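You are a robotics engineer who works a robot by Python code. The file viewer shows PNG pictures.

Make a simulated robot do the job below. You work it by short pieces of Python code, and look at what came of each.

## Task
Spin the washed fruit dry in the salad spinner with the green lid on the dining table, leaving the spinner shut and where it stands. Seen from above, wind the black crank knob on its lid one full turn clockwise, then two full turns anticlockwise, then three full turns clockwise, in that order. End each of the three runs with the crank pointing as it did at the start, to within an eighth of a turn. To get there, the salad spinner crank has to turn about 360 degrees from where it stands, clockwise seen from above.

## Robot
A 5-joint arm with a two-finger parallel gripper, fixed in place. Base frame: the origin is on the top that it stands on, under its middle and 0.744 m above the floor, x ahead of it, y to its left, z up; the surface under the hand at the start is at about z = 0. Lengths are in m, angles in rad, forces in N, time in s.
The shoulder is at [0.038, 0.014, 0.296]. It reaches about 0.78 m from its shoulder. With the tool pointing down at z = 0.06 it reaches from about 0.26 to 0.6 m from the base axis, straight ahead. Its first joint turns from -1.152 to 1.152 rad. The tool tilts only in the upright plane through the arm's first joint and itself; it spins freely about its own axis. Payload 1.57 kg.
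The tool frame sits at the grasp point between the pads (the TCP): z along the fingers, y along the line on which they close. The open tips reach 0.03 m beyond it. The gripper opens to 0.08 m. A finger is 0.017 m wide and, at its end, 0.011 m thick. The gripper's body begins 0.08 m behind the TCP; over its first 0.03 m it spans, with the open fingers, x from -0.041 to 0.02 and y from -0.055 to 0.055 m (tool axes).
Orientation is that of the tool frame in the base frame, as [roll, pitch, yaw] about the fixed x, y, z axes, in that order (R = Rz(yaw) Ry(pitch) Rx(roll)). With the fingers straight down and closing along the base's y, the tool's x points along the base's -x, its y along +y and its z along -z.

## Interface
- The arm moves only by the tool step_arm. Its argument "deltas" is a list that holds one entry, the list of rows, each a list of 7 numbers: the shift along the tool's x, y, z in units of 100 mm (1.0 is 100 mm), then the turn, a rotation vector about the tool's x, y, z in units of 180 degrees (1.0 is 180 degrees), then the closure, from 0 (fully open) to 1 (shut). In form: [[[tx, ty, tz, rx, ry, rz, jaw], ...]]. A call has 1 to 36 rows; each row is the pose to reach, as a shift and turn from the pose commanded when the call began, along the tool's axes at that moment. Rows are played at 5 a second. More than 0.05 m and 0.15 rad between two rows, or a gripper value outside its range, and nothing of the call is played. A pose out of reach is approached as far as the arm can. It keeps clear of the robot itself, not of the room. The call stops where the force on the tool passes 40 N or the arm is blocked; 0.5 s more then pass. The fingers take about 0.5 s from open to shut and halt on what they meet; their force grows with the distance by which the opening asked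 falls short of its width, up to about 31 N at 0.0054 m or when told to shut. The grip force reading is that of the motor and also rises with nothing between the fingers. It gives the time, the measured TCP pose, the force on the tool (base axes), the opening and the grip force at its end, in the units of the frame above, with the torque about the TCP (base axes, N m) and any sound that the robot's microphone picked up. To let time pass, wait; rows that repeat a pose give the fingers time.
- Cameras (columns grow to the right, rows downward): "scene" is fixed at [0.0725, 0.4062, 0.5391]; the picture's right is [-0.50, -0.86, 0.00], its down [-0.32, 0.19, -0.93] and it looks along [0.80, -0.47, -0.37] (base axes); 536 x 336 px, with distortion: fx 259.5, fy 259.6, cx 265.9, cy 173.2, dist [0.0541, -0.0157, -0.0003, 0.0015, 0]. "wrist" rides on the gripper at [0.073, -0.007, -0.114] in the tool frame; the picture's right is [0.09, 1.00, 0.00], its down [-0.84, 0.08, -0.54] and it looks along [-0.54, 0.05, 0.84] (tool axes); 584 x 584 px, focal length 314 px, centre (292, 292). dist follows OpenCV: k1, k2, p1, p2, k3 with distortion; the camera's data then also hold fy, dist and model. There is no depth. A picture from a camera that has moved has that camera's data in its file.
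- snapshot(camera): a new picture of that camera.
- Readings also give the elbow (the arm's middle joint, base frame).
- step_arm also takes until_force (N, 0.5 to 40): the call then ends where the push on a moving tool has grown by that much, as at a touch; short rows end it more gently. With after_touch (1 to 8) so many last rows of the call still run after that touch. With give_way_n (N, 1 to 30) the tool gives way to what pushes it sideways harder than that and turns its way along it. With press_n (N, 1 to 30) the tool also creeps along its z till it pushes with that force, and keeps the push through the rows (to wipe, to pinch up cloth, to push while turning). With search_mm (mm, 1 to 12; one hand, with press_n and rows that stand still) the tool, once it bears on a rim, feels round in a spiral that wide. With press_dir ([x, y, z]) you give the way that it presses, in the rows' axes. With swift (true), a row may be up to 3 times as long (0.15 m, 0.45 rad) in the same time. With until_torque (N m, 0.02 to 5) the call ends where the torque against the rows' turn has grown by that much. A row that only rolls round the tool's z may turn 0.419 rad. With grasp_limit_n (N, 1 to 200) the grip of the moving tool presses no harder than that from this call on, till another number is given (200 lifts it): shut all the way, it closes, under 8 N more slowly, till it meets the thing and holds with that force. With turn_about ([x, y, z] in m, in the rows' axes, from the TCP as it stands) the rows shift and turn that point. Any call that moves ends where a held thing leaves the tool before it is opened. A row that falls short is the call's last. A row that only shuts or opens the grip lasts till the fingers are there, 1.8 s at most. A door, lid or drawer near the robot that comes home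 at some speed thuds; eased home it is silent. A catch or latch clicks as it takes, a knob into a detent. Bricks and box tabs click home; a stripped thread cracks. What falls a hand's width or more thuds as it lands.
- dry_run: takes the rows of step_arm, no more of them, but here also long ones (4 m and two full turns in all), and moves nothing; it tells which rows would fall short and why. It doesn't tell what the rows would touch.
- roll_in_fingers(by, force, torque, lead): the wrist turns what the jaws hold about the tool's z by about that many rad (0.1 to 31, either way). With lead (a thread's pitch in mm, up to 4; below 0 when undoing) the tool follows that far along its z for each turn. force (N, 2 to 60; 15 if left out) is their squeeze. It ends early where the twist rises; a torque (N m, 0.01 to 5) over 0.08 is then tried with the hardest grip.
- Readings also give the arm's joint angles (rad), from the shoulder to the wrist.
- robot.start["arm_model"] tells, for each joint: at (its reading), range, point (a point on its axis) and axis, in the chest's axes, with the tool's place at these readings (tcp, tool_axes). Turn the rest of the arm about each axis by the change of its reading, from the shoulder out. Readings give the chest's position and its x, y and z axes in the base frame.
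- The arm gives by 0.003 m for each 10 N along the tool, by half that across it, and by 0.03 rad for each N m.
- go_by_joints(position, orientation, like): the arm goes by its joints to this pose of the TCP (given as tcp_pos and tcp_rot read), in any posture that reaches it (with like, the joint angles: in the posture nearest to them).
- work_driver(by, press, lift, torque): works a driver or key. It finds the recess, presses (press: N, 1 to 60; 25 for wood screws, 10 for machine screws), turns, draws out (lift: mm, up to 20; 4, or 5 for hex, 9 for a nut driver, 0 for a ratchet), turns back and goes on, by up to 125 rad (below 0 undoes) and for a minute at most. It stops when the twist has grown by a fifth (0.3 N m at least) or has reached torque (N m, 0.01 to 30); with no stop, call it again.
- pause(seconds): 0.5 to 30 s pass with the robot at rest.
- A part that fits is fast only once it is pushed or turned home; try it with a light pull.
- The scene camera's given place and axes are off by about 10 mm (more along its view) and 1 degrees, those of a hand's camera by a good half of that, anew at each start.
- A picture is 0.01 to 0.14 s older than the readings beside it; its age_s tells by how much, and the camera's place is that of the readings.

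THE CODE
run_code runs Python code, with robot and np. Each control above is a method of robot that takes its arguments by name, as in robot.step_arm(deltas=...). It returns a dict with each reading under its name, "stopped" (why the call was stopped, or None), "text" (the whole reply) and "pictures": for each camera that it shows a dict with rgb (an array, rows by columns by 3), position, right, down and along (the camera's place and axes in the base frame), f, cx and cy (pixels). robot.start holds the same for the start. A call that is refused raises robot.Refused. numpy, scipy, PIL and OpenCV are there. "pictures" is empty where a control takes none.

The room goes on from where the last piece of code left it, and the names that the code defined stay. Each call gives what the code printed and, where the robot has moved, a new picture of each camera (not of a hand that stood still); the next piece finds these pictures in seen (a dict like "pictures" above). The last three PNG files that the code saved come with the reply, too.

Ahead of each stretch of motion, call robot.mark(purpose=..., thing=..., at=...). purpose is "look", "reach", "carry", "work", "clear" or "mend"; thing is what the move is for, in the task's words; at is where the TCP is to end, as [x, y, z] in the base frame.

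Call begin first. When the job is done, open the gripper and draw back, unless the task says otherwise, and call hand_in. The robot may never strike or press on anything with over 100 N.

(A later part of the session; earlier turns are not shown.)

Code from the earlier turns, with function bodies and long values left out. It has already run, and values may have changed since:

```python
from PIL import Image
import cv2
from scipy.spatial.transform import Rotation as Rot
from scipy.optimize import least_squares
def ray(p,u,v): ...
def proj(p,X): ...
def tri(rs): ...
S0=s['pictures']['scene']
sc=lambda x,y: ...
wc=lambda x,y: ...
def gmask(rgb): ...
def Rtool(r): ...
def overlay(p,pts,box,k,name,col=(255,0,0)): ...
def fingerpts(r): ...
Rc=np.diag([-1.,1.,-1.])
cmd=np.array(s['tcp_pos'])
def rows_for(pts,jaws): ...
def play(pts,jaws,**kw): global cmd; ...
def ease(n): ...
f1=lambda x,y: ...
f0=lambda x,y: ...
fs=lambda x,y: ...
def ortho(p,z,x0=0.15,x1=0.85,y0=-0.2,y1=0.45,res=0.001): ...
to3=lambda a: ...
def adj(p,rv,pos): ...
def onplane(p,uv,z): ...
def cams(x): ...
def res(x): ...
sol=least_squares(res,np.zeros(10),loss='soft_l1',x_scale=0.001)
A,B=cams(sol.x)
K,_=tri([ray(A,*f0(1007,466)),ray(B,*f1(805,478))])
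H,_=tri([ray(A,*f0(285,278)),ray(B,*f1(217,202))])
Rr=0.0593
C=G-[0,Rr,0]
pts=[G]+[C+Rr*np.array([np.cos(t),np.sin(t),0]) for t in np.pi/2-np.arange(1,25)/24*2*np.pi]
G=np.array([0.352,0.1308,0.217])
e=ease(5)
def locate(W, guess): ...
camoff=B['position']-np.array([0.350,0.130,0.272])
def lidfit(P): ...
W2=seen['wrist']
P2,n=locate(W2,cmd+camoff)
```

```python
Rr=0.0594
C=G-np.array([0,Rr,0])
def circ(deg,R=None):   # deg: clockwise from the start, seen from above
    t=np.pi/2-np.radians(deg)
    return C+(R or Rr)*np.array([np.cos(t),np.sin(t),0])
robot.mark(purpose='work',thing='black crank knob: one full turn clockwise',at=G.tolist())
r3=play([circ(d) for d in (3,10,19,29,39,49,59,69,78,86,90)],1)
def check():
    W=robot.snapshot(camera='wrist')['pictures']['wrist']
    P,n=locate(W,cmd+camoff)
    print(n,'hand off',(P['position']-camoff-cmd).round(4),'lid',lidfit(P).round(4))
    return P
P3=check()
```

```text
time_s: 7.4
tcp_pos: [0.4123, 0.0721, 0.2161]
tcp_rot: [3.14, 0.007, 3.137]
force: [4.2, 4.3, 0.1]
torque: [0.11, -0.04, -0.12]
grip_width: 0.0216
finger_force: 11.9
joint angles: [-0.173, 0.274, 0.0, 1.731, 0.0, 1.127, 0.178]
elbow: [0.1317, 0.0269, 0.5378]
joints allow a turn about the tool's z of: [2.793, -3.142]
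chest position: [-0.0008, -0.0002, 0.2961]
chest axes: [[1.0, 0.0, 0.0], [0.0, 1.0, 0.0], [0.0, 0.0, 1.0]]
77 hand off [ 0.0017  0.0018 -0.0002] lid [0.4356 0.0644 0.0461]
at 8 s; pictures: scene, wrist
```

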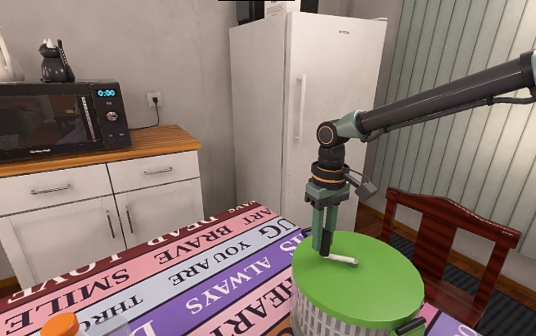

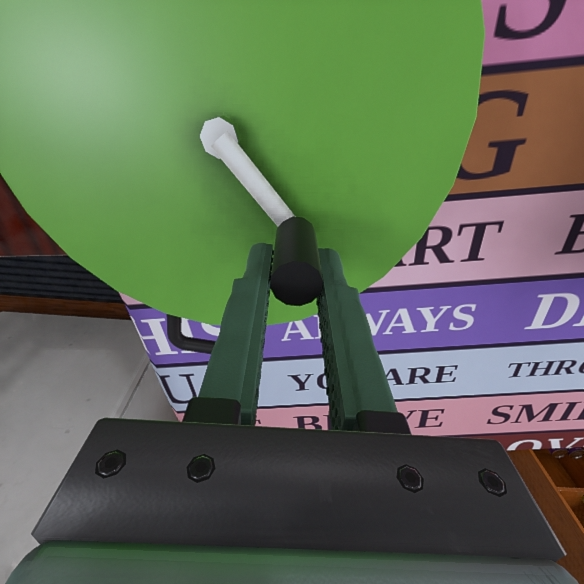

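```python
def lidfit(P,g=(.3528,.0727),z=0.1548):
    m=gmask(P['rgb']);cs,_=cv2.findContours(m,cv2.RETR_EXTERNAL,cv2.CHAIN_APPROX_NONE)
    c=np.vstack([c[:,0] for c in cs if len(c)>100]).astype(float);c=c[(c.min(1)>2)&(c.max(1)<581)]
    X=onplane(P,c,z)[:,:2]
    best=max(((np.sum(np.abs(np.linalg.norm(X-[x,y],axis=1)-.1234)<.002),x,y) for x in g[0]+np.arange(-.08,.08,.002) for y in g[1]+np.arange(-.08,.08,.002)))
    X=X[np.abs(np.linalg.norm(X-best[1:],axis=1)-.1234)<.005]
    return least_squares(lambda x:(np.linalg.norm(X-x[:2],axis=1)-x[2])/0.001,[*best[1:],.1234],loss='cauchy').x
print(lidfit(P3))
h=onplane(P3,[218,135],H[2])[0];k=onplane(P3,[295,285],K[2])[0]
print(h,k,k-h,np.degrees(np.arctan2(*(k-h)[:2])),h-H)
overlay(P3,[h,k],(160,100,360,340),5,'a.png')
S3=seen['scene']
Image.fromarray(np.hstack([np.array(Image.fromarray(S['rgb']).crop((260,200,450,336)).resize((760,544),Image.BICUBIC)) for S in (S0,S3)])).save('b.png')
Image.fromarray(np.hstack([ortho(P,0.13,0.2,0.6,-0.15,0.25,0.0006)[0] for P in (A,P3)])).save('c.png')
```

```text
[0.36330032 0.03437051 0.12388943]
[0.36195243 0.03370541 0.16679898] [0.4077259  0.07401831 0.22101907] [0.04577347 0.04031289 0.05422009] 48.629488670859445 [ 0.00905473 -0.03878679  0.        ]
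at 8 s; pictures: a.png, b.png, c.png
```

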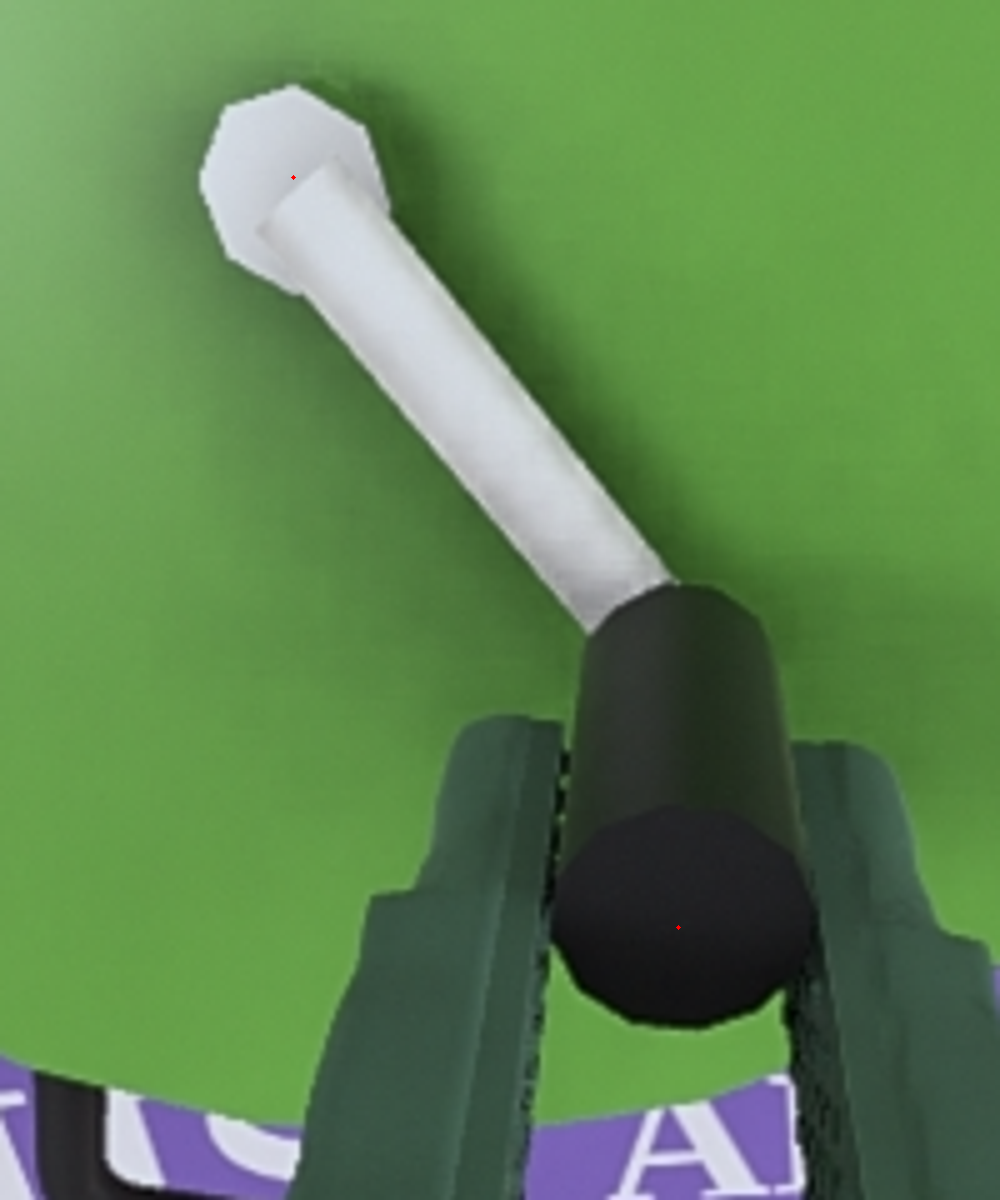

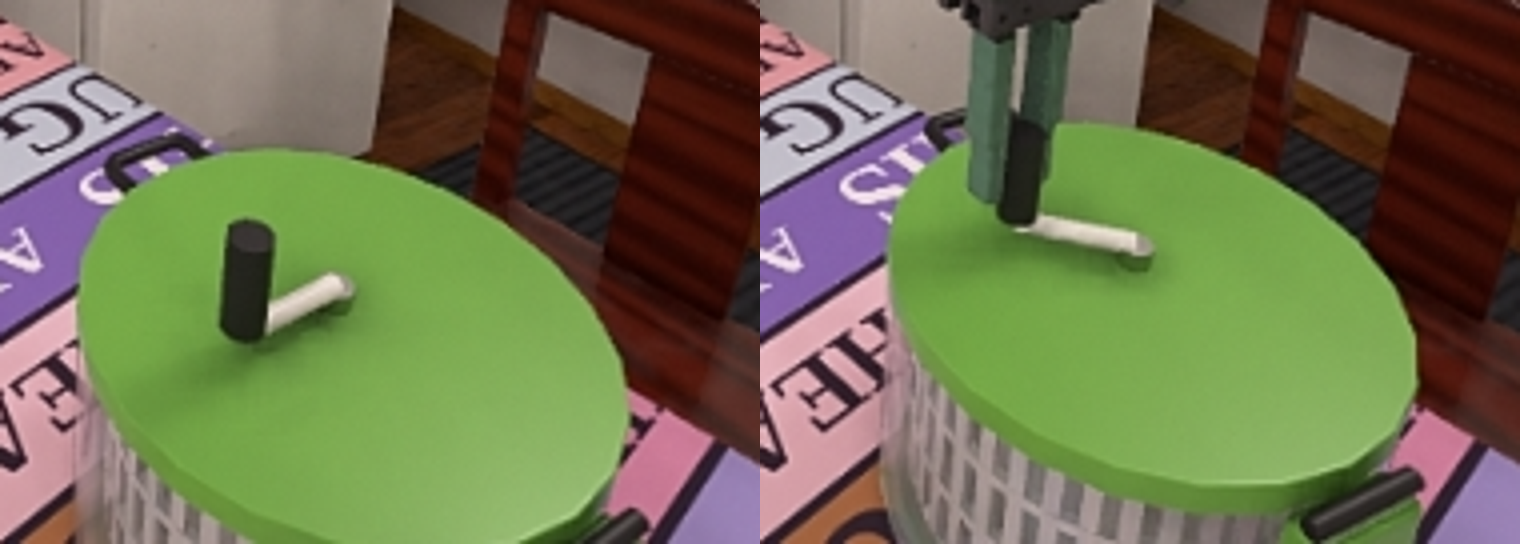

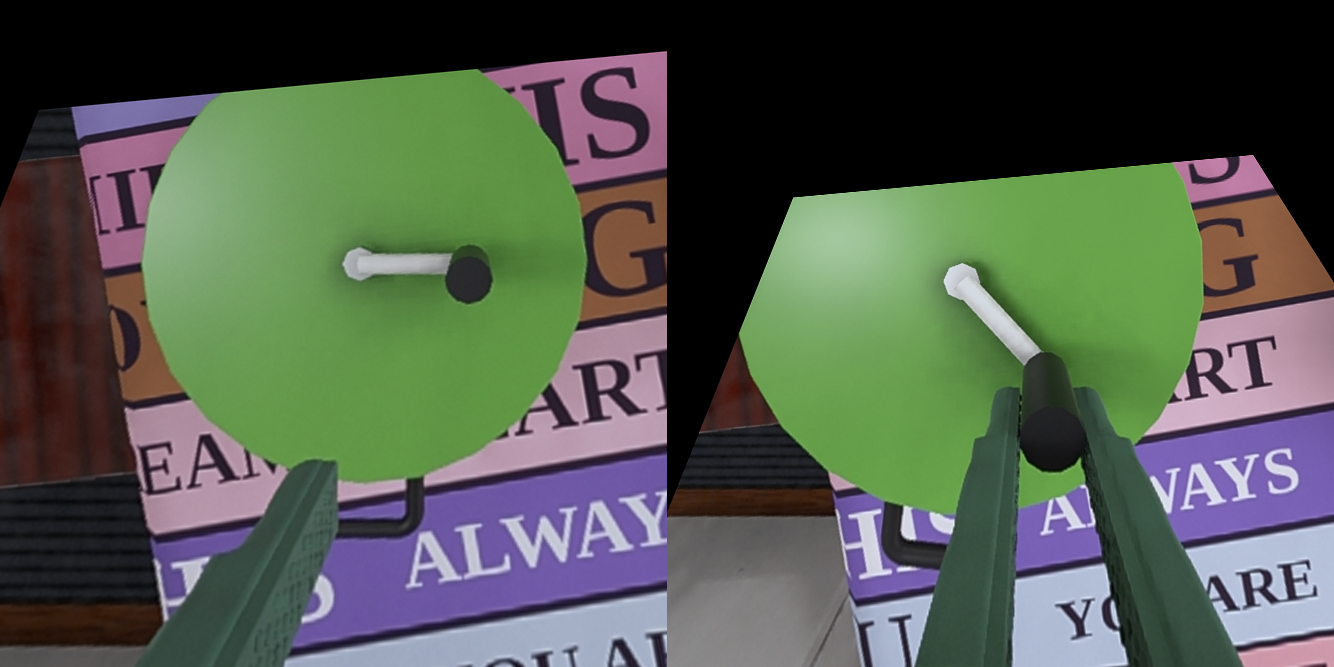

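```python
ims=[robot.snapshot(camera='wrist')['pictures']['wrist']['rgb'].astype(float) for i in range(6)]
P3['rgb']=np.mean(ims,0).round().astype(np.uint8)
def knobview(P,k,z,half=0.018):
    o,_=ortho(P,z,k[0]-half,k[0]+half-1e-6,k[1]-half,k[1]+half-1e-6,half/220)
    return (255*(o/255.)**0.55).astype(np.uint8)
k3=onplane(P3,[296,282.5],K[2])[0];print(k3)
Image.fromarray(np.vstack([np.hstack([knobview(P,k_,z) for P,k_ in ((B,K),(P2,K),(P3,k3))]) for z in (K[2],H[2])])).save('a.png')
```

```text
[0.40648539 0.07430931 0.22101907]
at 8 s; pictures: a.png
```

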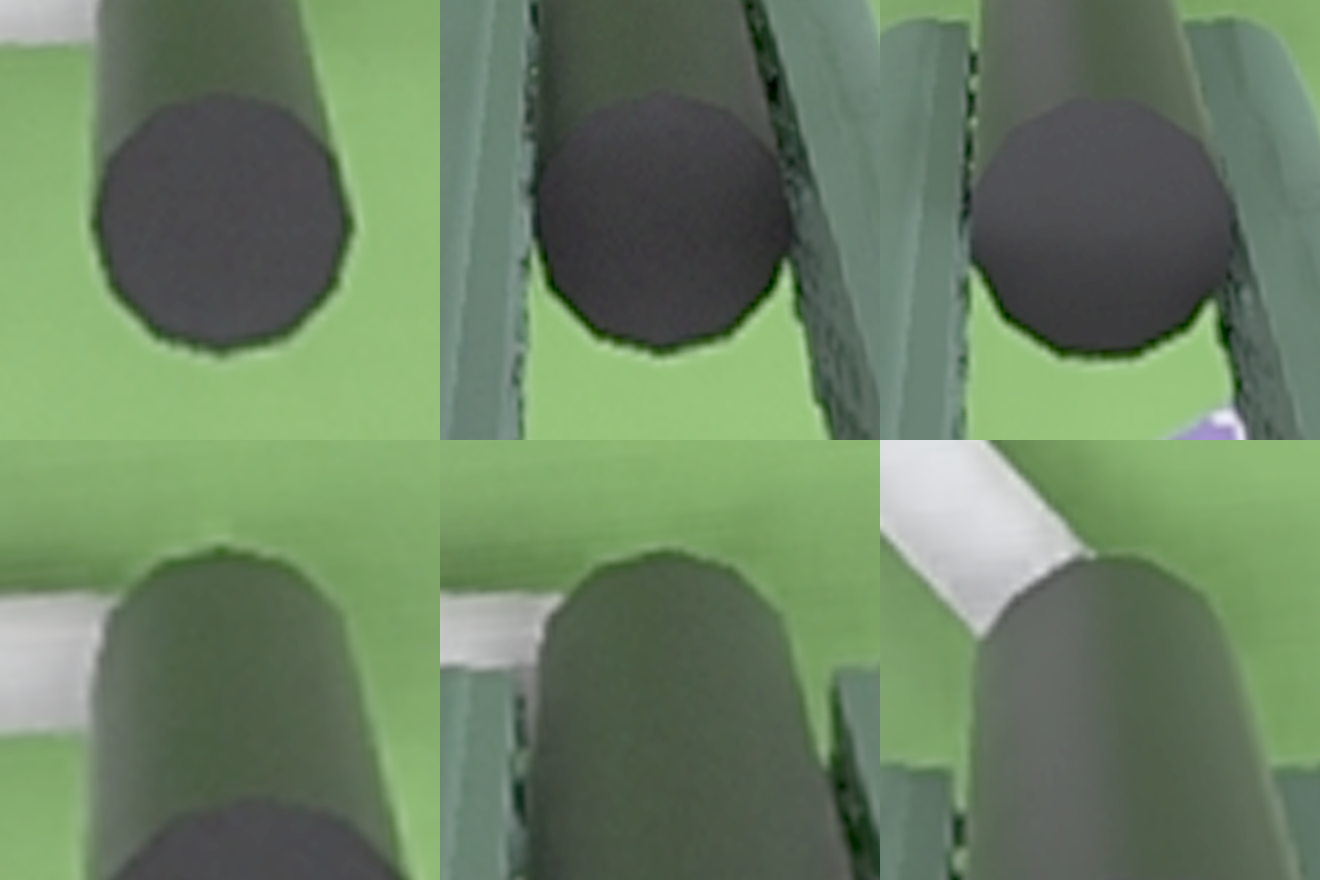

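```python
from scipy.ndimage import map_coordinates
def rim(P,c,z=0.1548):
    # sub-pixel rim radius against angle
    rgb=P['rgb'].astype(float);g=rgb[...,1]-0.5*(rgb[...,0]+rgb[...,2])
    out=[]
    rs=np.arange(.116,.131,.00025)
    for t in np.radians(np.arange(0,360,.5)):
        X=np.stack([c[0]+rs*np.cos(t),c[1]+rs*np.sin(t),z+0*rs],1);uv=proj(P,X)
        if uv.min()<2 or uv.max()>581: continue
        v=map_coordinates(g,uv.T[::-1],order=1)
        if v[:6].mean()<22 or v[-6:].mean()>3: continue
        w=np.clip((v-v[-6:].mean())/(v[:6].mean()-v[-6:].mean()),0,1)
        out.append((t,rs[0]+w.sum()*.00025))
    return np.array(out)
def rimfit(P,z=0.1548):
    c=lidfit(P);o=rim(P,c,z);t,r=o.T
    best=[]
    for N in (20,24,28,32):
        M=np.stack([t*0+1,np.cos(t),np.sin(t),np.cos(N*t),np.sin(N*t)],1)
        x=least_squares(lambda x:(M@x-r)/.0003,np.array([.1234,0,0,0,0]),loss='cauchy',x_scale=.001).x
        best.append((np.hypot(x[3],x[4]),N,np.degrees(np.arctan2(x[4],x[3]))/N,c[0]+x[1],c[1]+x[2],x[0]))
    return np.array(max(best))
for P in (A,B,P2,P3): print(rimfit(P).round(4))
print(rimfit(P3,.1556).round(4),onplane(P3,[218.3,137.3],H[2]+.0008),onplane(P3,[296,283.5],K[2]+.0008))
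Image.fromarray(np.hstack([ortho(A,0.15,0.46,0.53,0.02,0.12,0.00016)[0],ortho(P3,0.15,0.47,0.54,-0.03,0.07,0.00016)[0]])).save('a.png')

psi=0.0   # commanded hand yaw, degrees clockwise from the start
def Rh(ps): return Rot.from_euler('z',-ps,degrees=True).as_matrix()@Rc
def mk(way): return [[*map(float,Rh(psi).T@(np.array(p)-cmd)*10),0.,0.,float((ps-psi)/180),float(j)] for p,ps,j in way]
def go(way,**kw):
    global cmd,psi
    r=robot.step_arm(deltas=[mk(way)],**kw)
    print(r['text'].split('chest position')[0],'stopped:',r['stopped'])
    if r['stopped'] is None: cmd,psi=np.array(way[-1][0],float),float(way[-1][1])
    else: raise RuntimeError(r['text'])
    return r
Kn=np.array([0.4055,0.0730,0.217])
way=[(cmd,0,.45),((cmd+Kn)/2,-4,.45),(Kn,-12,.45)]+[(Kn,a,.45) for a in (-30,-53,-76,-99,-122,-145,-163,-172)]
print(robot.dry_run(deltas=[mk(way)])['text'])
```

```text
[4.000e-04 2.400e+01 1.786e-01 3.527e-01 7.250e-02 1.243e-01]
[5.000e-04 2.400e+01 3.939e-01 3.528e-01 7.260e-02 1.241e-01]
[5.000e-04 2.400e+01 7.340e-02 3.527e-01 7.260e-02 1.240e-01]
[ 4.000e-04  2.400e+01 -6.088e+00  3.635e-01  3.430e-02  1.244e-01]
[ 4.0000e-04  2.4000e+01 -6.0871e+00  3.6330e-01  3.4400e-02  1.2380e-01] [[0.36281    0.03396869 0.16759898]] [[0.40647314 0.07429816 0.22181907]]
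every row is in reach
at 8 s; pictures: scene, wrist, a.png
```

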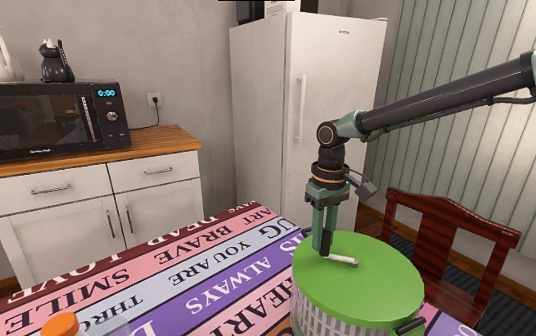

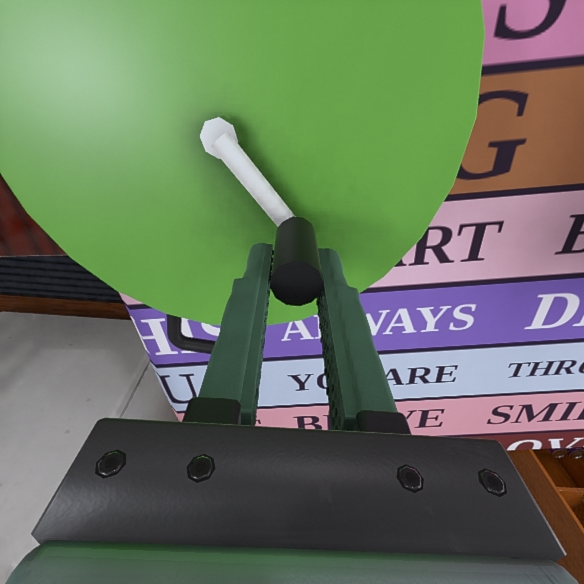

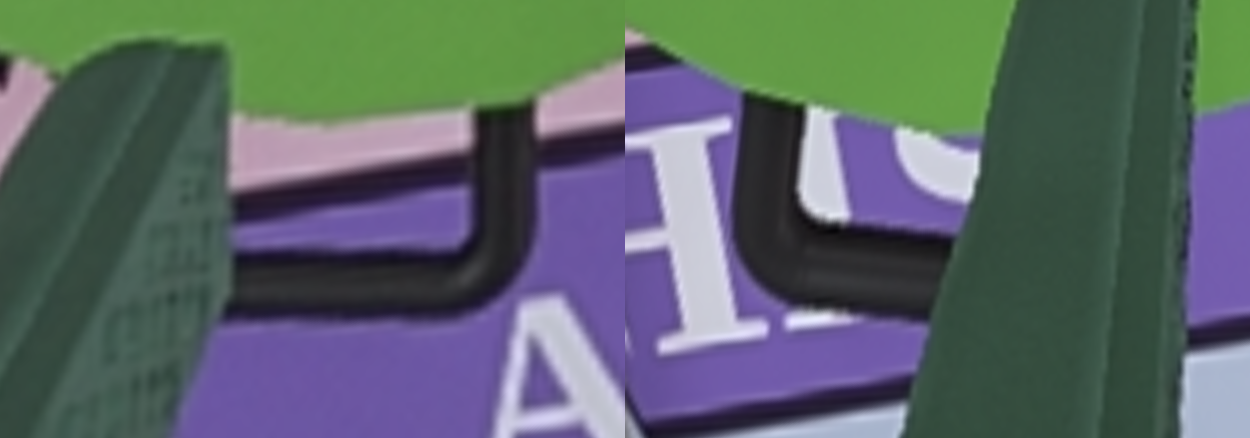

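```python
Kn=np.array([0.4055,0.0733,0.217])
way=[(cmd,0,.5),((cmd+Kn)/2,-4,.5),(Kn,-12,.5)]+[(Kn,a,.5) for a in (-30,-53,-76,-99,-122,-145,-163,-172)]
robot.mark(purpose='mend',thing='black crank knob: new grip after it rolled to the edge of the pads',at=Kn.tolist())
r4=go(way,grasp_limit_n=200)
```

```text
time_s: 11.6
tcp_pos: [0.4047, 0.0711, 0.2166]
tcp_rot: [-3.141, 0.0, -0.141]
force: [-0.2, 0.6, -0.1]
torque: [0.0, 0.02, -0.01]
grip_width: 0.0396
finger_force: 0.0
joint angles: [-0.178, 0.255, 0.0, 1.758, 0.0, 1.129, -2.824]
elbow: [0.125, 0.0223, 0.5389]
joints allow a turn about the tool's z of: [5.76, -0.175]
 stopped: None
at 12 s; pictures: scene, wrist
```

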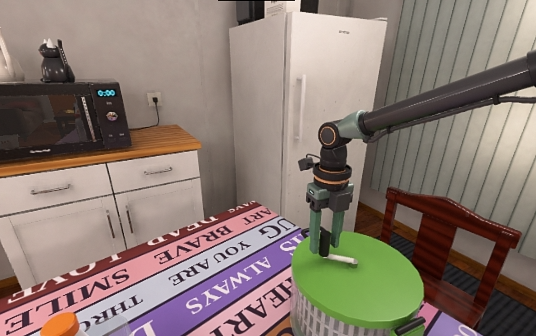

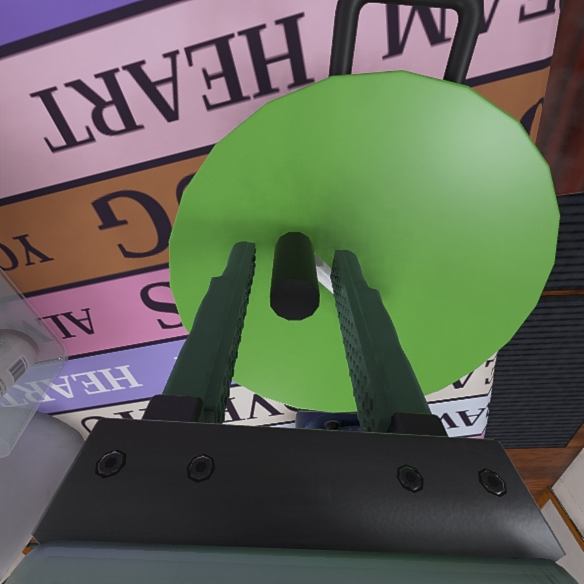

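```python
AOFF=np.array([0.0011,0.0011,0])     # vision frame minus command frame
def handcam(W):
    Rz=Rot.from_euler('z',-psi,degrees=True).as_matrix()
    P=dict(W)
    for k in('right','down','along'):P[k]=Rz@B[k]
    P['position']=cmd+AOFF+Rz@(camoff-[0.0006,0.001,0.0005])
    return P
def knobfit(P):
    gr=P['rgb'].astype(float)[...,1]
    c=(cmd+AOFF)[:2].copy()
    for it in range(3):
        pts=[];rs=np.arange(.004,.018,.0002)
        for t in np.radians(np.arange(-65,66,5)-psi):
            X=np.stack([c[0]+rs*np.cos(t),c[1]+rs*np.sin(t),K[2]+0*rs],1)
            v=map_coordinates(gr,proj(P,X).T[::-1],order=1)
            i=np.argmax(np.gradient(v));pts.append(X[i,:2])
        pts=np.array(pts)
        c=least_squares(lambda x:(np.linalg.norm(pts-x,axis=1)-.0106)/.0004,c,loss='cauchy',x_scale=.001).x
    return c
def state():
    W=robot.snapshot(camera='wrist')['pictures']['wrist']
    P=handcam(W);f=rimfit(P);k=knobfit(P);h=f[3:5]
    print('by hand: knob-tcp',(k-(cmd+AOFF)[:2]).round(4),'hub-home',(h-[.3528,.0726]).round(4),'lid r %.4f ccw %.1f'%(f[5],f[2]),'crank R %.4f cw %.1f'%(np.linalg.norm(k-h),np.degrees(np.arctan2(*(k-h)))))
    try:
        Q,n=locate(P,P['position']);f2=rimfit(Q);k2=knobfit(Q)
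        print('by cloth (%d): hub-home'%n,(f2[3:5]-[.3528,.0726]).round(4),'lid r %.4f ccw %.1f'%(f2[5],f2[2]),'knob',k2.round(4),'crank R %.4f cw %.1f'%(np.linalg.norm(k2-f2[3:5]),np.degrees(np.arctan2(*(k2-f2[3:5])))))
    except Exception as e: print('cloth failed',e)
    return P,k,h
P4,k4,h4=state()
```

```text
by hand: knob-tcp [-0.0005 -0.0002] hub-home [ 0.0096 -0.0388] lid r 0.1238 ccw -6.1 crank R 0.0595 cw 47.2
by cloth (66): hub-home [ 0.0119 -0.0382] lid r 0.1240 ccw -6.0 knob [0.4076 0.0745] crank R 0.0588 cw 46.9
at 12 s; pictures: none, as the robot has not moved
```

```python
Rr=0.0593
def arm_(deg): return Rr*np.array([np.sin(np.radians(deg)),np.cos(np.radians(deg)),0])
C=np.array([0.3513,0.0712,0.217])
h0=cmd-arm_(47)
way=[(cmd.copy(),psi,1),(cmd.copy(),psi,1)]+[(h0+(C-h0)*a+arm_(47-6*a),psi-6*a,1) for a in ease(9)]
robot.mark(purpose='mend',thing='salad spinner: slide it back to where it stood',at=way[-1][0].tolist())
r5=go(way)
P5,k5,h5=state()
```

```text
time_s: 14.5
tcp_pos: [0.3876, 0.1135, 0.2179]
tcp_rot: [-3.141, 0.0, -0.039]
force: [-5.5, -2.9, 3.5]
torque: [-0.22, -0.14, -0.08]
grip_width: 0.0215
finger_force: 30.6
joint angles: [-0.286, 0.229, 0.0, 1.791, 0.0, 1.121, -2.815]
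elbow: [0.1162, 0.0353, 0.5419]
joints allow a turn about the tool's z of: [5.76, -0.175]
 stopped: None
by hand: knob-tcp [-0.0004 -0.    ] hub-home [-0.0003 -0.002 ] lid r 0.1242 ccw -3.0 crank R 0.0603 cw 39.6
by cloth (64): hub-home [ 0.0005 -0.002 ] lid r 0.1242 ccw -3.3 knob [0.3909 0.1163] crank R 0.0592 cw 39.4
at 15 s; pictures: scene, wrist
```

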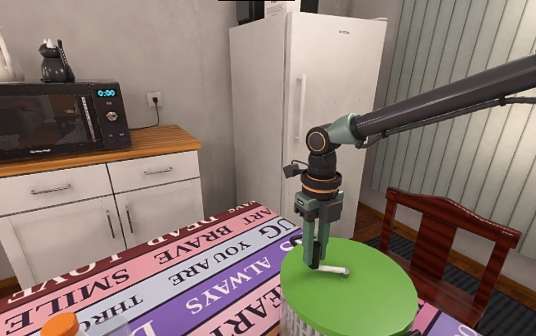

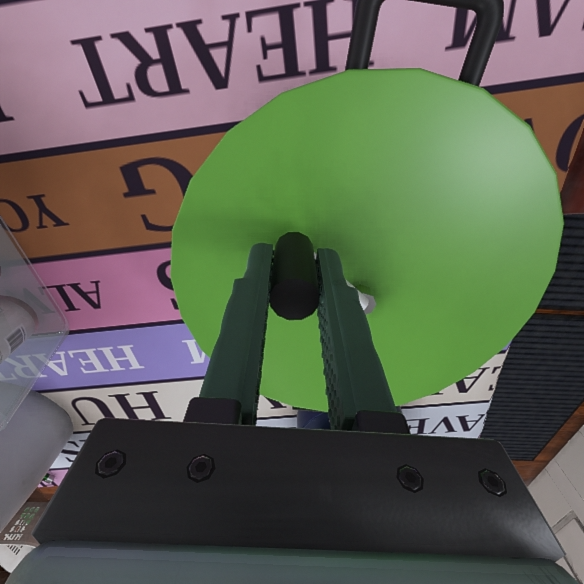

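```python
C=np.array([0.3517,0.0699,0.2175])
theta=39.5
def prof(total,step,ramp=(.3,.65)):
    n=int(np.ceil(abs(total)/step-2*sum(ramp)))
    w=np.array(list(ramp)+[1]*max(n,0)+list(ramp[::-1]))
    return np.cumsum(w)/w.sum()*total
def stroke(to):
    return [(C+arm_(theta+d),psi+d,1) for d in prof(to-theta,8.4)]
print(robot.dry_run(deltas=[mk([(C+arm_(theta+d),psi+d,1) for d in np.linspace(10,320.5,32)])])['text'])
robot.mark(purpose='work',thing='black crank knob: one full turn clockwise',at=(C+arm_(0)).tolist())
r6=go(stroke(180));theta=180
P6,k6,h6=state()
```

```text
every row is in reach
time_s: 18.6
tcp_pos: [0.3508, 0.0095, 0.2165]
tcp_rot: [3.141, 0.002, -2.491]
force: [0.5, -1.5, 0.4]
torque: [-0.1, -0.03, -0.01]
grip_width: 0.0215
finger_force: 31.1
joint angles: [-0.028, 0.033, 0.0, 2.026, 0.0, 1.08, -0.621]
elbow: [0.0732, 0.0021, 0.5537]
joints allow a turn about the tool's z of: [3.491, -2.269]
 stopped: None
by hand: knob-tcp [0.0009 0.0008] hub-home [-0.0006 -0.0005] lid r 0.1240 ccw -4.6 crank R 0.0596 cw 178.6
by cloth (26): hub-home [ 0.     -0.0008] lid r 0.1233 ccw -4.7 knob [0.3537 0.0126] crank R 0.0593 cw 179.1
at 19 s; pictures: scene, wrist
```

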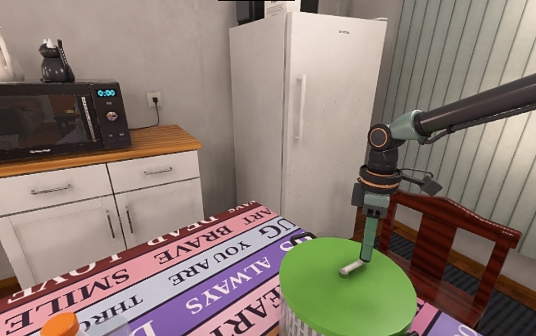

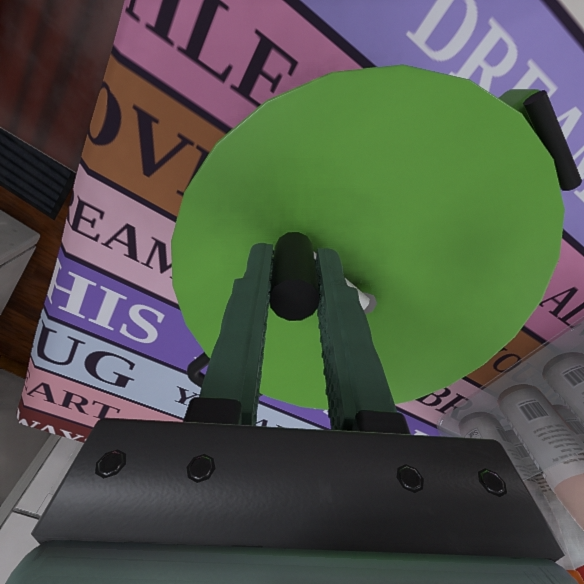

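```python
C=np.array([0.3515,0.0702,0.2175])
r7=go(stroke(363));theta=363
P7,k7,h7=state()
```

```text
time_s: 24.0
tcp_pos: [0.3537, 0.1301, 0.2162]
tcp_rot: [-3.14, 0.005, 0.588]
force: [-2.6, 2.3, -0.5]
torque: [0.06, 0.06, -0.18]
grip_width: 0.0215
finger_force: 30.8
joint angles: [-0.351, 0.133, 0.0, 1.913, 0.0, 1.103, 2.904]
elbow: [0.0919, 0.0341, 0.5492]
joints allow a turn about the tool's z of: [0.0, -5.76]
 stopped: None
by hand: knob-tcp [-0.001  -0.0008] hub-home [ 0.002  -0.0024] lid r 0.1241 ccw -3.8 crank R 0.0596 cw -0.1
by cloth (27): hub-home [ 0.002  -0.0008] lid r 0.1238 ccw -4.6 knob [0.3556 0.1305] crank R 0.0586 cw 0.8
at 24 s; pictures: scene, wrist
```

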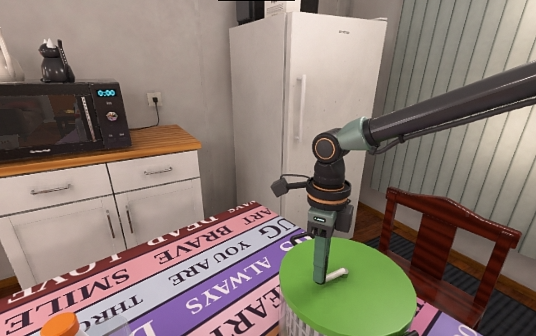

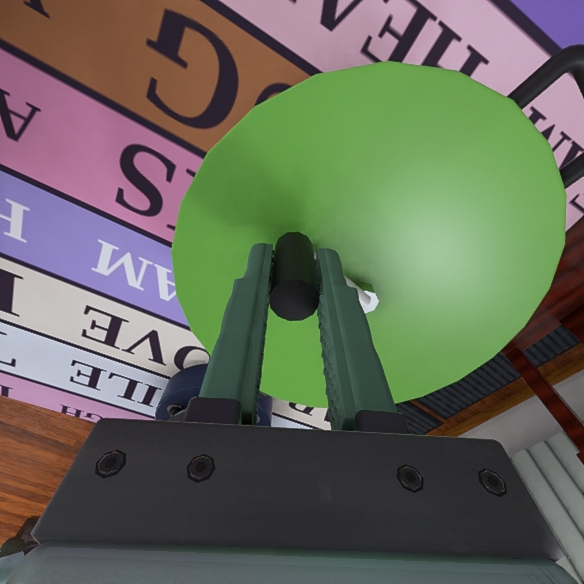

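```python
def rewind(by):
    return [(cmd.copy(),psi,.57)]+[(cmd.copy(),psi+d,.57) for d in prof(by,23.5,ramp=(.5,))]
robot.mark(purpose='work',thing='black crank knob: two full turns anticlockwise',at=(C+arm_(80)).tolist())
r8=go(stroke(80));theta=80
state()
robot.mark(purpose='reach',thing='black crank knob: unwind the wrist for the next stroke',at=cmd.tolist())
r9=go(rewind(197))
P9,k9,h9=state()
```

```text
time_s: 31.7
tcp_pos: [0.4102, 0.08, 0.2172]
tcp_rot: [-3.141, -0.002, -0.741]
force: [2.6, 0.3, 0.1]
torque: [-0.26, 0.05, -0.03]
grip_width: 0.0215
finger_force: 31.1
joint angles: [-0.192, 0.272, 0.0, 1.731, 0.0, 1.134, -2.21]
elbow: [0.1322, 0.0261, 0.5387]
joints allow a turn about the tool's z of: [5.061, -0.698]
 stopped: None
by hand: knob-tcp [-0.0014  0.0011] hub-home [-0.0019  0.0015] lid r 0.1240 ccw -4.8 crank R 0.0593 cw 81.6
by cloth (94): hub-home [0.0009 0.0014] lid r 0.1236 ccw -4.9 knob [0.4106 0.0825] crank R 0.0575 cw 81.6
time_s: 34.9
tcp_pos: [0.409, 0.0813, 0.2175]
tcp_rot: [3.14, 0.0, 2.098]
force: [0.4, 0.0, 0.1]
torque: [0.0, 0.0, 0.05]
grip_width: 0.0343
finger_force: 0.1
joint angles: [-0.194, 0.271, 0.0, 1.733, 0.0, 1.134, 1.239]
elbow: [0.128, 0.027, 0.5361]
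joints allow a turn about the tool's z of: [1.745, -4.189]
 stopped: None
by hand: knob-tcp [0.0004 0.0003] hub-home [0.0001 0.0001] lid r 0.1235 ccw -4.5 crank R 0.0592 cw 81.1
by cloth (125): hub-home [0.0004 0.0024] lid r 0.1242 ccw -4.8 knob [0.4124 0.0833] crank R 0.0597 cw 82.0
at 35 s; pictures: scene, wrist
```

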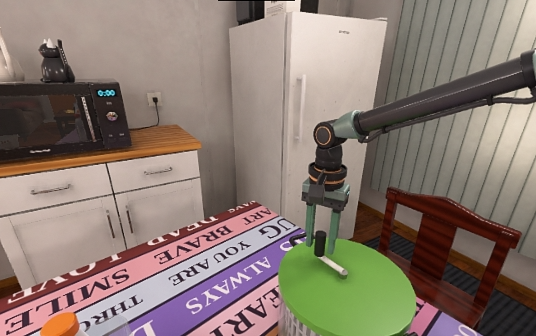

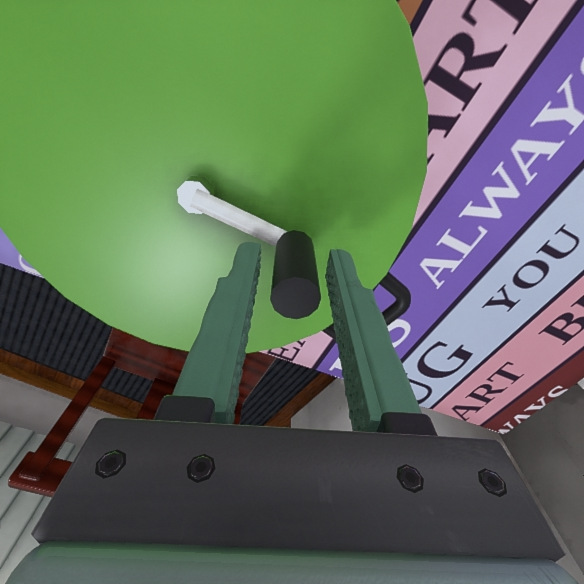

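```python
def regrip_stroke(to,k,h):
    global theta,C
    m=np.degrees(np.arctan2(*(k-h)));d=(m-theta+180)%360-180
    off=k-(cmd+AOFF)[:2]
    assert abs(d)<6 and np.linalg.norm(off)<.003 and np.linalg.norm(h-[.3528,.0726])<.01,(d,off,h)
    theta+=d
    C=cmd-arm_(theta)
    r=go([(cmd.copy(),psi,1)]+stroke(to));theta=to
    return r
robot.mark(purpose='work',thing='black crank knob: two full turns anticlockwise',at=(C+arm_(-138)).tolist())
regrip_stroke(-138,k9,h9)
robot.mark(purpose='reach',thing='black crank knob: unwind the wrist for the next stroke',at=cmd.tolist())
go(rewind(199))
P,k,h=state();print(theta,psi)
```

```text
time_s: 41.6
tcp_pos: [0.3106, 0.026, 0.217]
tcp_rot: [3.14, 0.006, -0.347]
force: [-3.6, -1.0, 0.1]
torque: [0.09, -0.3, 0.21]
grip_width: 0.0216
finger_force: 31.2
joint angles: [-0.084, -0.113, 0.0, 2.178, 0.0, 1.082, -2.709]
elbow: [0.0323, 0.0031, 0.5563]
joints allow a turn about the tool's z of: [5.585, -0.175]
 stopped: None
time_s: 44.9
tcp_pos: [0.31, 0.0261, 0.2172]
tcp_rot: [3.141, -0.002, 2.447]
force: [-0.3, -0.2, 0.4]
torque: [0.03, -0.01, 0.02]
grip_width: 0.034
finger_force: 0.0
joint angles: [-0.086, -0.113, 0.0, 2.18, 0.0, 1.075, 0.78]
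elbow: [0.0323, 0.0031, 0.5563]
joints allow a turn about the tool's z of: [2.094, -3.665]
 stopped: None
by hand: knob-tcp [-0.0003 -0.0007] hub-home [-0.001  -0.0003] lid r 0.1239 ccw 3.7 crank R 0.0595 cw -138.7
by cloth (70): hub-home [0.0005 0.0007] lid r 0.1240 ccw 3.4 knob [0.3143 0.0286] crank R 0.0592 cw -138.9
-138 39.4475783977355
at 45 s; pictures: scene, wrist
```

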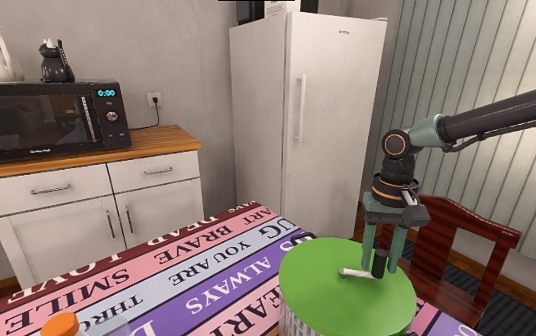

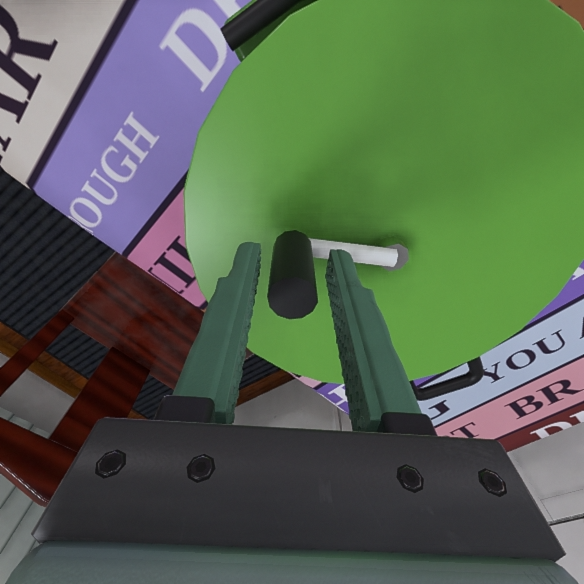

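```python
def topview(P):
    o=ortho(P,0.15,0.17,0.54,-0.11,0.26,0.0006)[0].copy()
    cv2.line(o,(int((.0726+.11)/.0006),0),(int((.0726+.11)/.0006),700),(255,255,0),1)
    return o
Image.fromarray(np.hstack([topview(B),topview(P)])).save('a.png')
def cmp_scene(name='b.png'):
    S=robot.snapshot(camera='scene')['pictures']['scene']
    Image.fromarray(np.hstack([np.array(Image.fromarray(S_['rgb']).crop((260,200,450,336)).resize((760,544),Image.BICUBIC)) for S_ in (S0,S)])).save(name)
cmp_scene();print(C)
```

```text
[0.35132072 0.07127436 0.2175    ]
at 45 s; pictures: a.png, b.png
```

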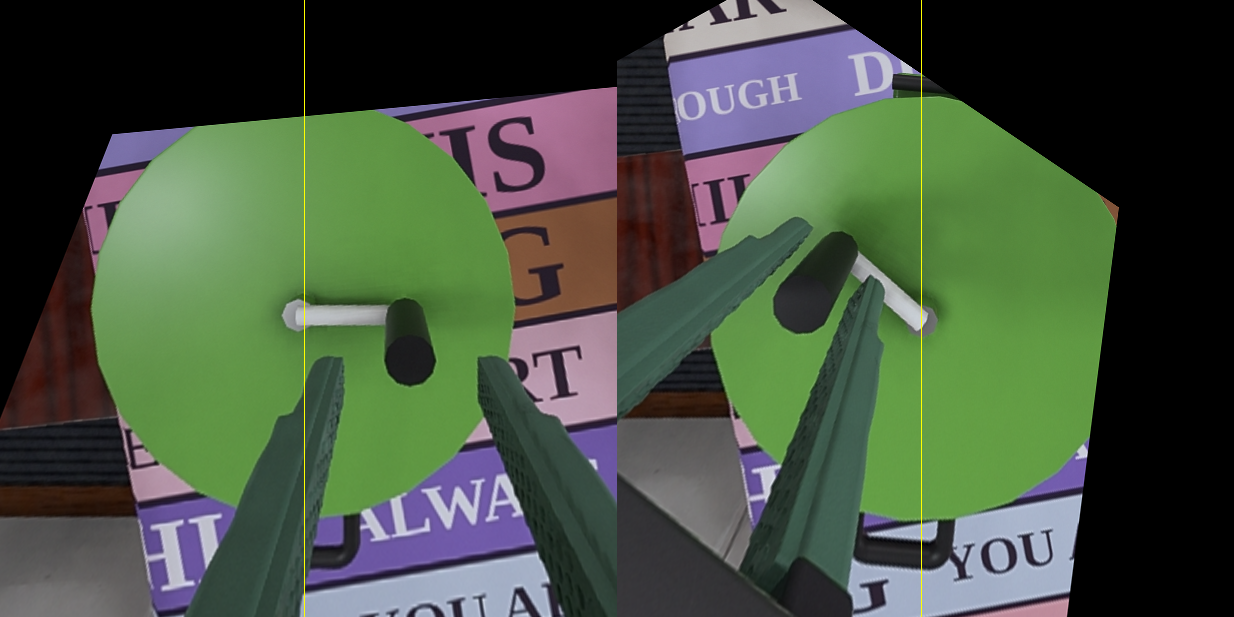

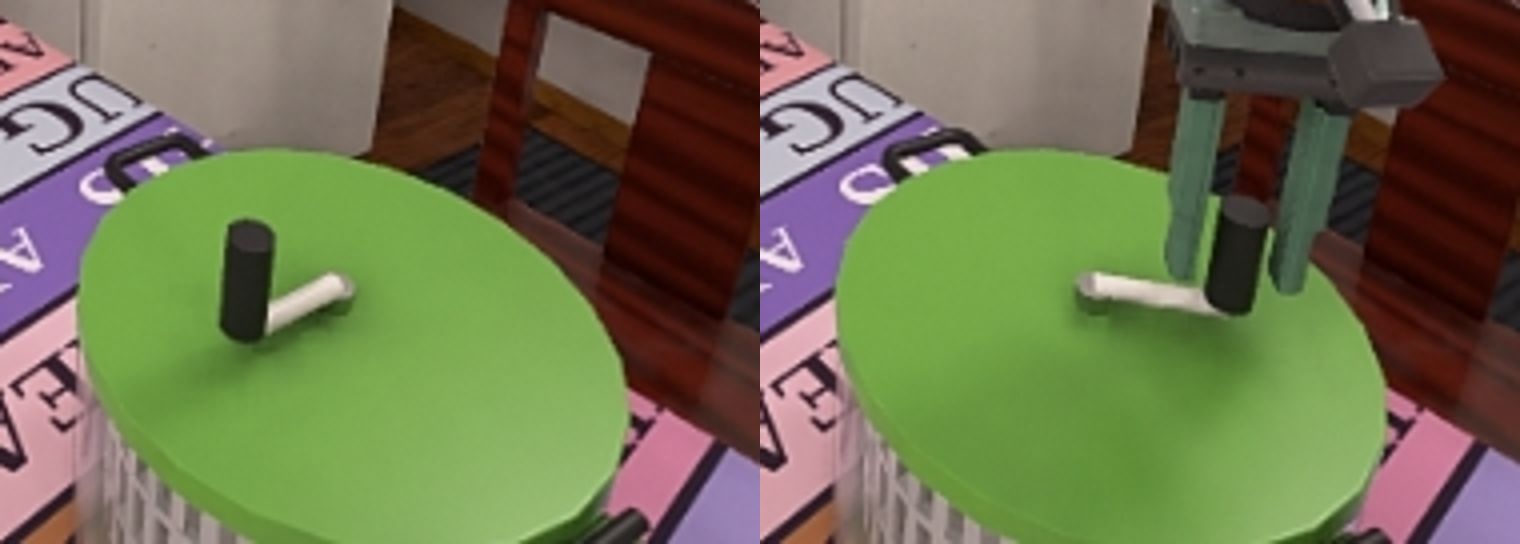

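```python
def rimfit(P,z=0.1548,N=24):
    c=lidfit(P);t,r=rim(P,c,z).T
    M=np.stack([t*0+1,np.cos(t),np.sin(t),np.cos(N*t),np.sin(N*t)],1)
    x=least_squares(lambda x:(M@x-r)/.0003,np.array([.1234,0,0,0,0]),loss='cauchy',x_scale=.001).x
    return np.array((np.hypot(x[3],x[4]),N,np.degrees(np.arctan2(x[4],x[3]))/N,c[0]+x[1],c[1]+x[2],x[0]))
P,k,h=state()
robot.mark(purpose='work',thing='black crank knob: two full turns anticlockwise',at=(C+arm_(0)).tolist())
regrip_stroke(-360,k,h)
P,k,h=state();print(theta,psi)
```

```text
by hand: knob-tcp [-0.0003 -0.0007] hub-home [-0.0007 -0.0004] lid r 0.1239 ccw -5.7 crank R 0.0596 cw -138.4
by cloth (21): hub-home [ 0.0006 -0.0009] lid r 0.1241 ccw -5.8 knob [0.3142 0.0269] crank R 0.0596 cw -138.8
time_s: 51.4
tcp_pos: [0.351, 0.1314, 0.2164]
tcp_rot: [-3.139, -0.004, 0.054]
force: [3.5, 0.5, -1.2]
torque: [-0.11, 0.04, 0.28]
grip_width: 0.0212
finger_force: 30.9
joint angles: [-0.358, 0.113, 0.0, 1.932, 0.0, 1.089, -2.836]
elbow: [0.0847, 0.0329, 0.5502]
joints allow a turn about the tool's z of: [5.76, -0.175]
 stopped: None
by hand: knob-tcp [-0.0006 -0.    ] hub-home [-0.0027 -0.0009] lid r 0.1243 ccw -7.0 crank R 0.0602 cw 1.4
by cloth (45): hub-home [0.0008 0.001 ] lid r 0.1243 ccw -6.1 knob [0.3528 0.1329] crank R 0.0593 cw -0.7
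-360 -182.18142565774264
at 52 s; pictures: scene, wrist
```

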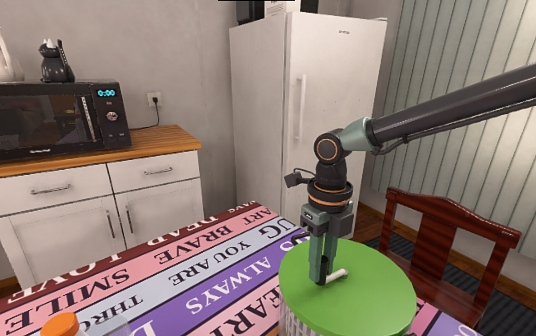

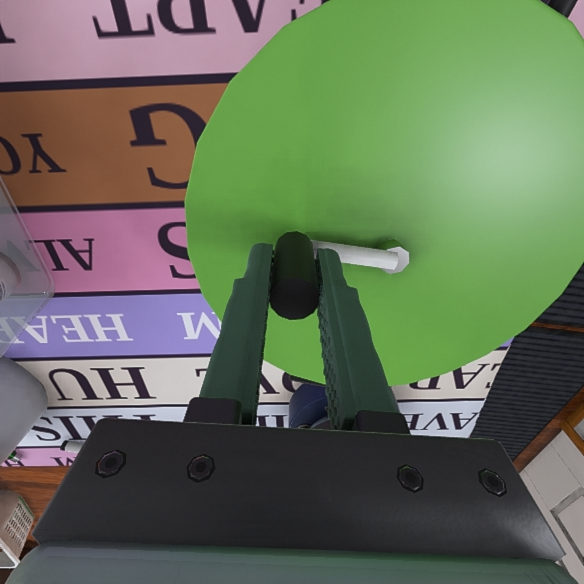

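```python
robot.mark(purpose='work',thing='black crank knob: three full turns clockwise',at=(C+arm_(-85)).tolist())
go(stroke(-85));theta=-85
robot.mark(purpose='reach',thing='black crank knob: unwind the wrist for the next stroke',at=cmd.tolist())
go(rewind(-255))
P,k,h=state();print(theta,psi)
```

```text
time_s: 58.9
tcp_pos: [0.2896, 0.0764, 0.217]
tcp_rot: [3.141, 0.001, 1.514]
force: [-2.4, -2.1, 0.3]
torque: [-0.25, -0.31, -0.16]
grip_width: 0.0212
finger_force: 30.6
joint angles: [-0.257, -0.164, 0.0, 2.227, 0.0, 1.077, 1.883]
elbow: [0.0189, 0.0044, 0.5531]
joints allow a turn about the tool's z of: [1.047, -4.887]
 stopped: None
time_s: 62.4
tcp_pos: [0.2904, 0.0772, 0.2172]
tcp_rot: [3.141, 0.002, -0.31]
force: [-0.4, -0.2, -0.6]
torque: [-0.03, 0.03, 0.01]
grip_width: 0.0344
finger_force: 0.1
joint angles: [-0.257, -0.155, 0.0, 2.218, 0.0, 1.08, -2.576]
elbow: [0.0223, 0.008, 0.5548]
joints allow a turn about the tool's z of: [5.585, -0.349]
 stopped: None
by hand: knob-tcp [-0.0019  0.0006] hub-home [-0.0023  0.0012] lid r 0.1233 ccw -5.5 crank R 0.0595 cw -85.5
by cloth (24): hub-home [0.0002 0.002 ] lid r 0.1241 ccw -5.4 knob [0.2929 0.0791] crank R 0.0603 cw -85.7
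-85 -162.18142565774264
at 62 s; pictures: scene, wrist
```

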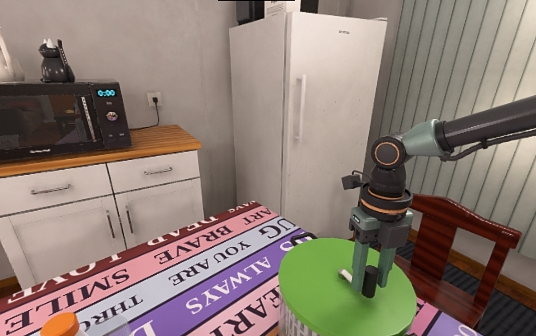

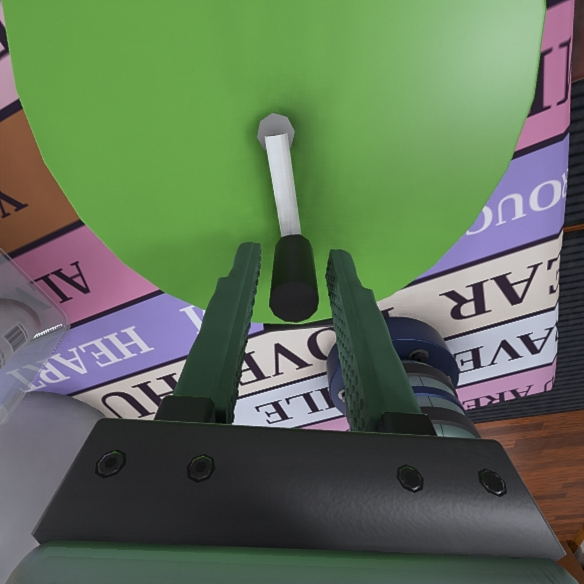

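```python
def regrip_stroke(to,k,h):
    global theta,C
    m=np.degrees(np.arctan2(*(k-h)));d=(m-theta+180)%360-180
    off=k-(cmd+AOFF)[:2]
    assert abs(d)<6 and np.linalg.norm(off)<.003 and np.linalg.norm(h-[.3528,.0726])<.01,(d,off,h)
    theta+=d
    g=cmd+0.7*np.array([*off,0])
    C=g-arm_(theta)
    r=go([(g,psi,1)]+stroke(to));theta=to
    return r
robot.mark(purpose='work',thing='black crank knob: three full turns clockwise',at=(C+arm_(185)).tolist())
regrip_stroke(185,k,h)
robot.mark(purpose='reach',thing='black crank knob: unwind the wrist for the next stroke',at=cmd.tolist())
go(rewind(-254))
P,k,h=state();print(theta,psi)
```

```text
time_s: 69.9
tcp_pos: [0.3439, 0.0128, 0.217]
tcp_rot: [3.141, 0.001, 1.244]
force: [1.1, 3.3, -0.3]
torque: [-0.13, -0.15, -0.04]
grip_width: 0.0213
finger_force: 31.2
joint angles: [-0.037, 0.009, 0.0, 2.053, 0.0, 1.079, 1.937]
elbow: [0.0663, 0.0016, 0.5534]
joints allow a turn about the tool's z of: [1.047, -4.887]
 stopped: None
time_s: 73.1
tcp_pos: [0.3435, 0.0127, 0.2167]
tcp_rot: [3.139, 0.003, -0.597]
force: [0.1, 1.0, 0.6]
torque: [-0.04, -0.01, 0.0]
grip_width: 0.0344
finger_force: 0.0
joint angles: [-0.037, 0.01, 0.0, 2.051, 0.0, 1.082, -2.505]
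elbow: [0.0681, 0.0031, 0.5523]
joints allow a turn about the tool's z of: [5.411, -0.349]
 stopped: None
by hand: knob-tcp [-0.0002 -0.0004] hub-home [-0.003   0.0004] lid r 0.1236 ccw -5.6 crank R 0.0591 cw -175.8
by cloth (18): hub-home [ 0.0004 -0.0022] lid r 0.1223 ccw -5.8 knob [0.3492 0.01  ] crank R 0.0605 cw -176.3
185 -145.64530267995747
at 73 s; pictures: scene, wrist
```

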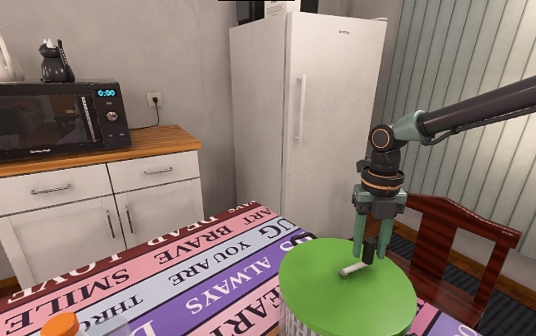

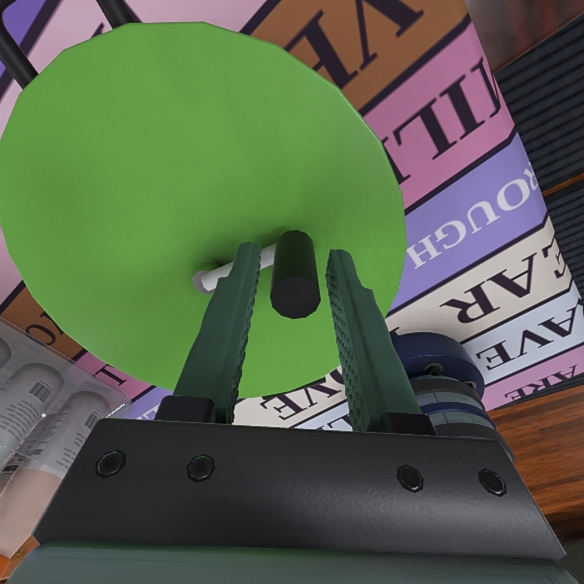

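```python
robot.mark(purpose='work',thing='black crank knob: three full turns clockwise',at=(C+arm_(455)).tolist())
regrip_stroke(455,k,h)
robot.mark(purpose='reach',thing='black crank knob: unwind the wrist for the next stroke',at=cmd.tolist())
go(rewind(-252))
P,k,h=state();print(theta,psi)
```

```text
time_s: 80.8
tcp_pos: [0.4075, 0.0661, 0.2165]
tcp_rot: [-3.141, 0.001, 0.95]
force: [-3.3, 2.2, 0.0]
torque: [0.33, -0.12, -0.13]
grip_width: 0.0211
finger_force: 31.0
joint angles: [-0.161, 0.26, 0.0, 1.751, 0.0, 1.133, 2.353]
elbow: [0.1242, 0.0205, 0.5401]
joints allow a turn about the tool's z of: [0.524, -5.236]
 stopped: None
time_s: 84.3
tcp_pos: [0.4075, 0.0664, 0.2167]
tcp_rot: [3.141, 0.001, -0.923]
force: [0.0, 0.4, 0.7]
torque: [-0.01, 0.02, 0.0]
grip_width: 0.0341
finger_force: 0.1
joint angles: [-0.162, 0.26, 0.0, 1.749, 0.0, 1.134, -2.056]
elbow: [0.1242, 0.0205, 0.5401]
joints allow a turn about the tool's z of: [5.061, -0.873]
 stopped: None
by hand: knob-tcp [-0.0001  0.0008] hub-home [-0.003   0.0008] lid r 0.1236 ccw -5.8 crank R 0.0592 cw 94.3
by cloth (83): hub-home [-0.0006  0.0002] lid r 0.1237 ccw -5.5 knob [0.4109 0.0685] crank R 0.0588 cw 94.2
455 -126.88105320024226
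at 84 s; pictures: scene, wrist
```

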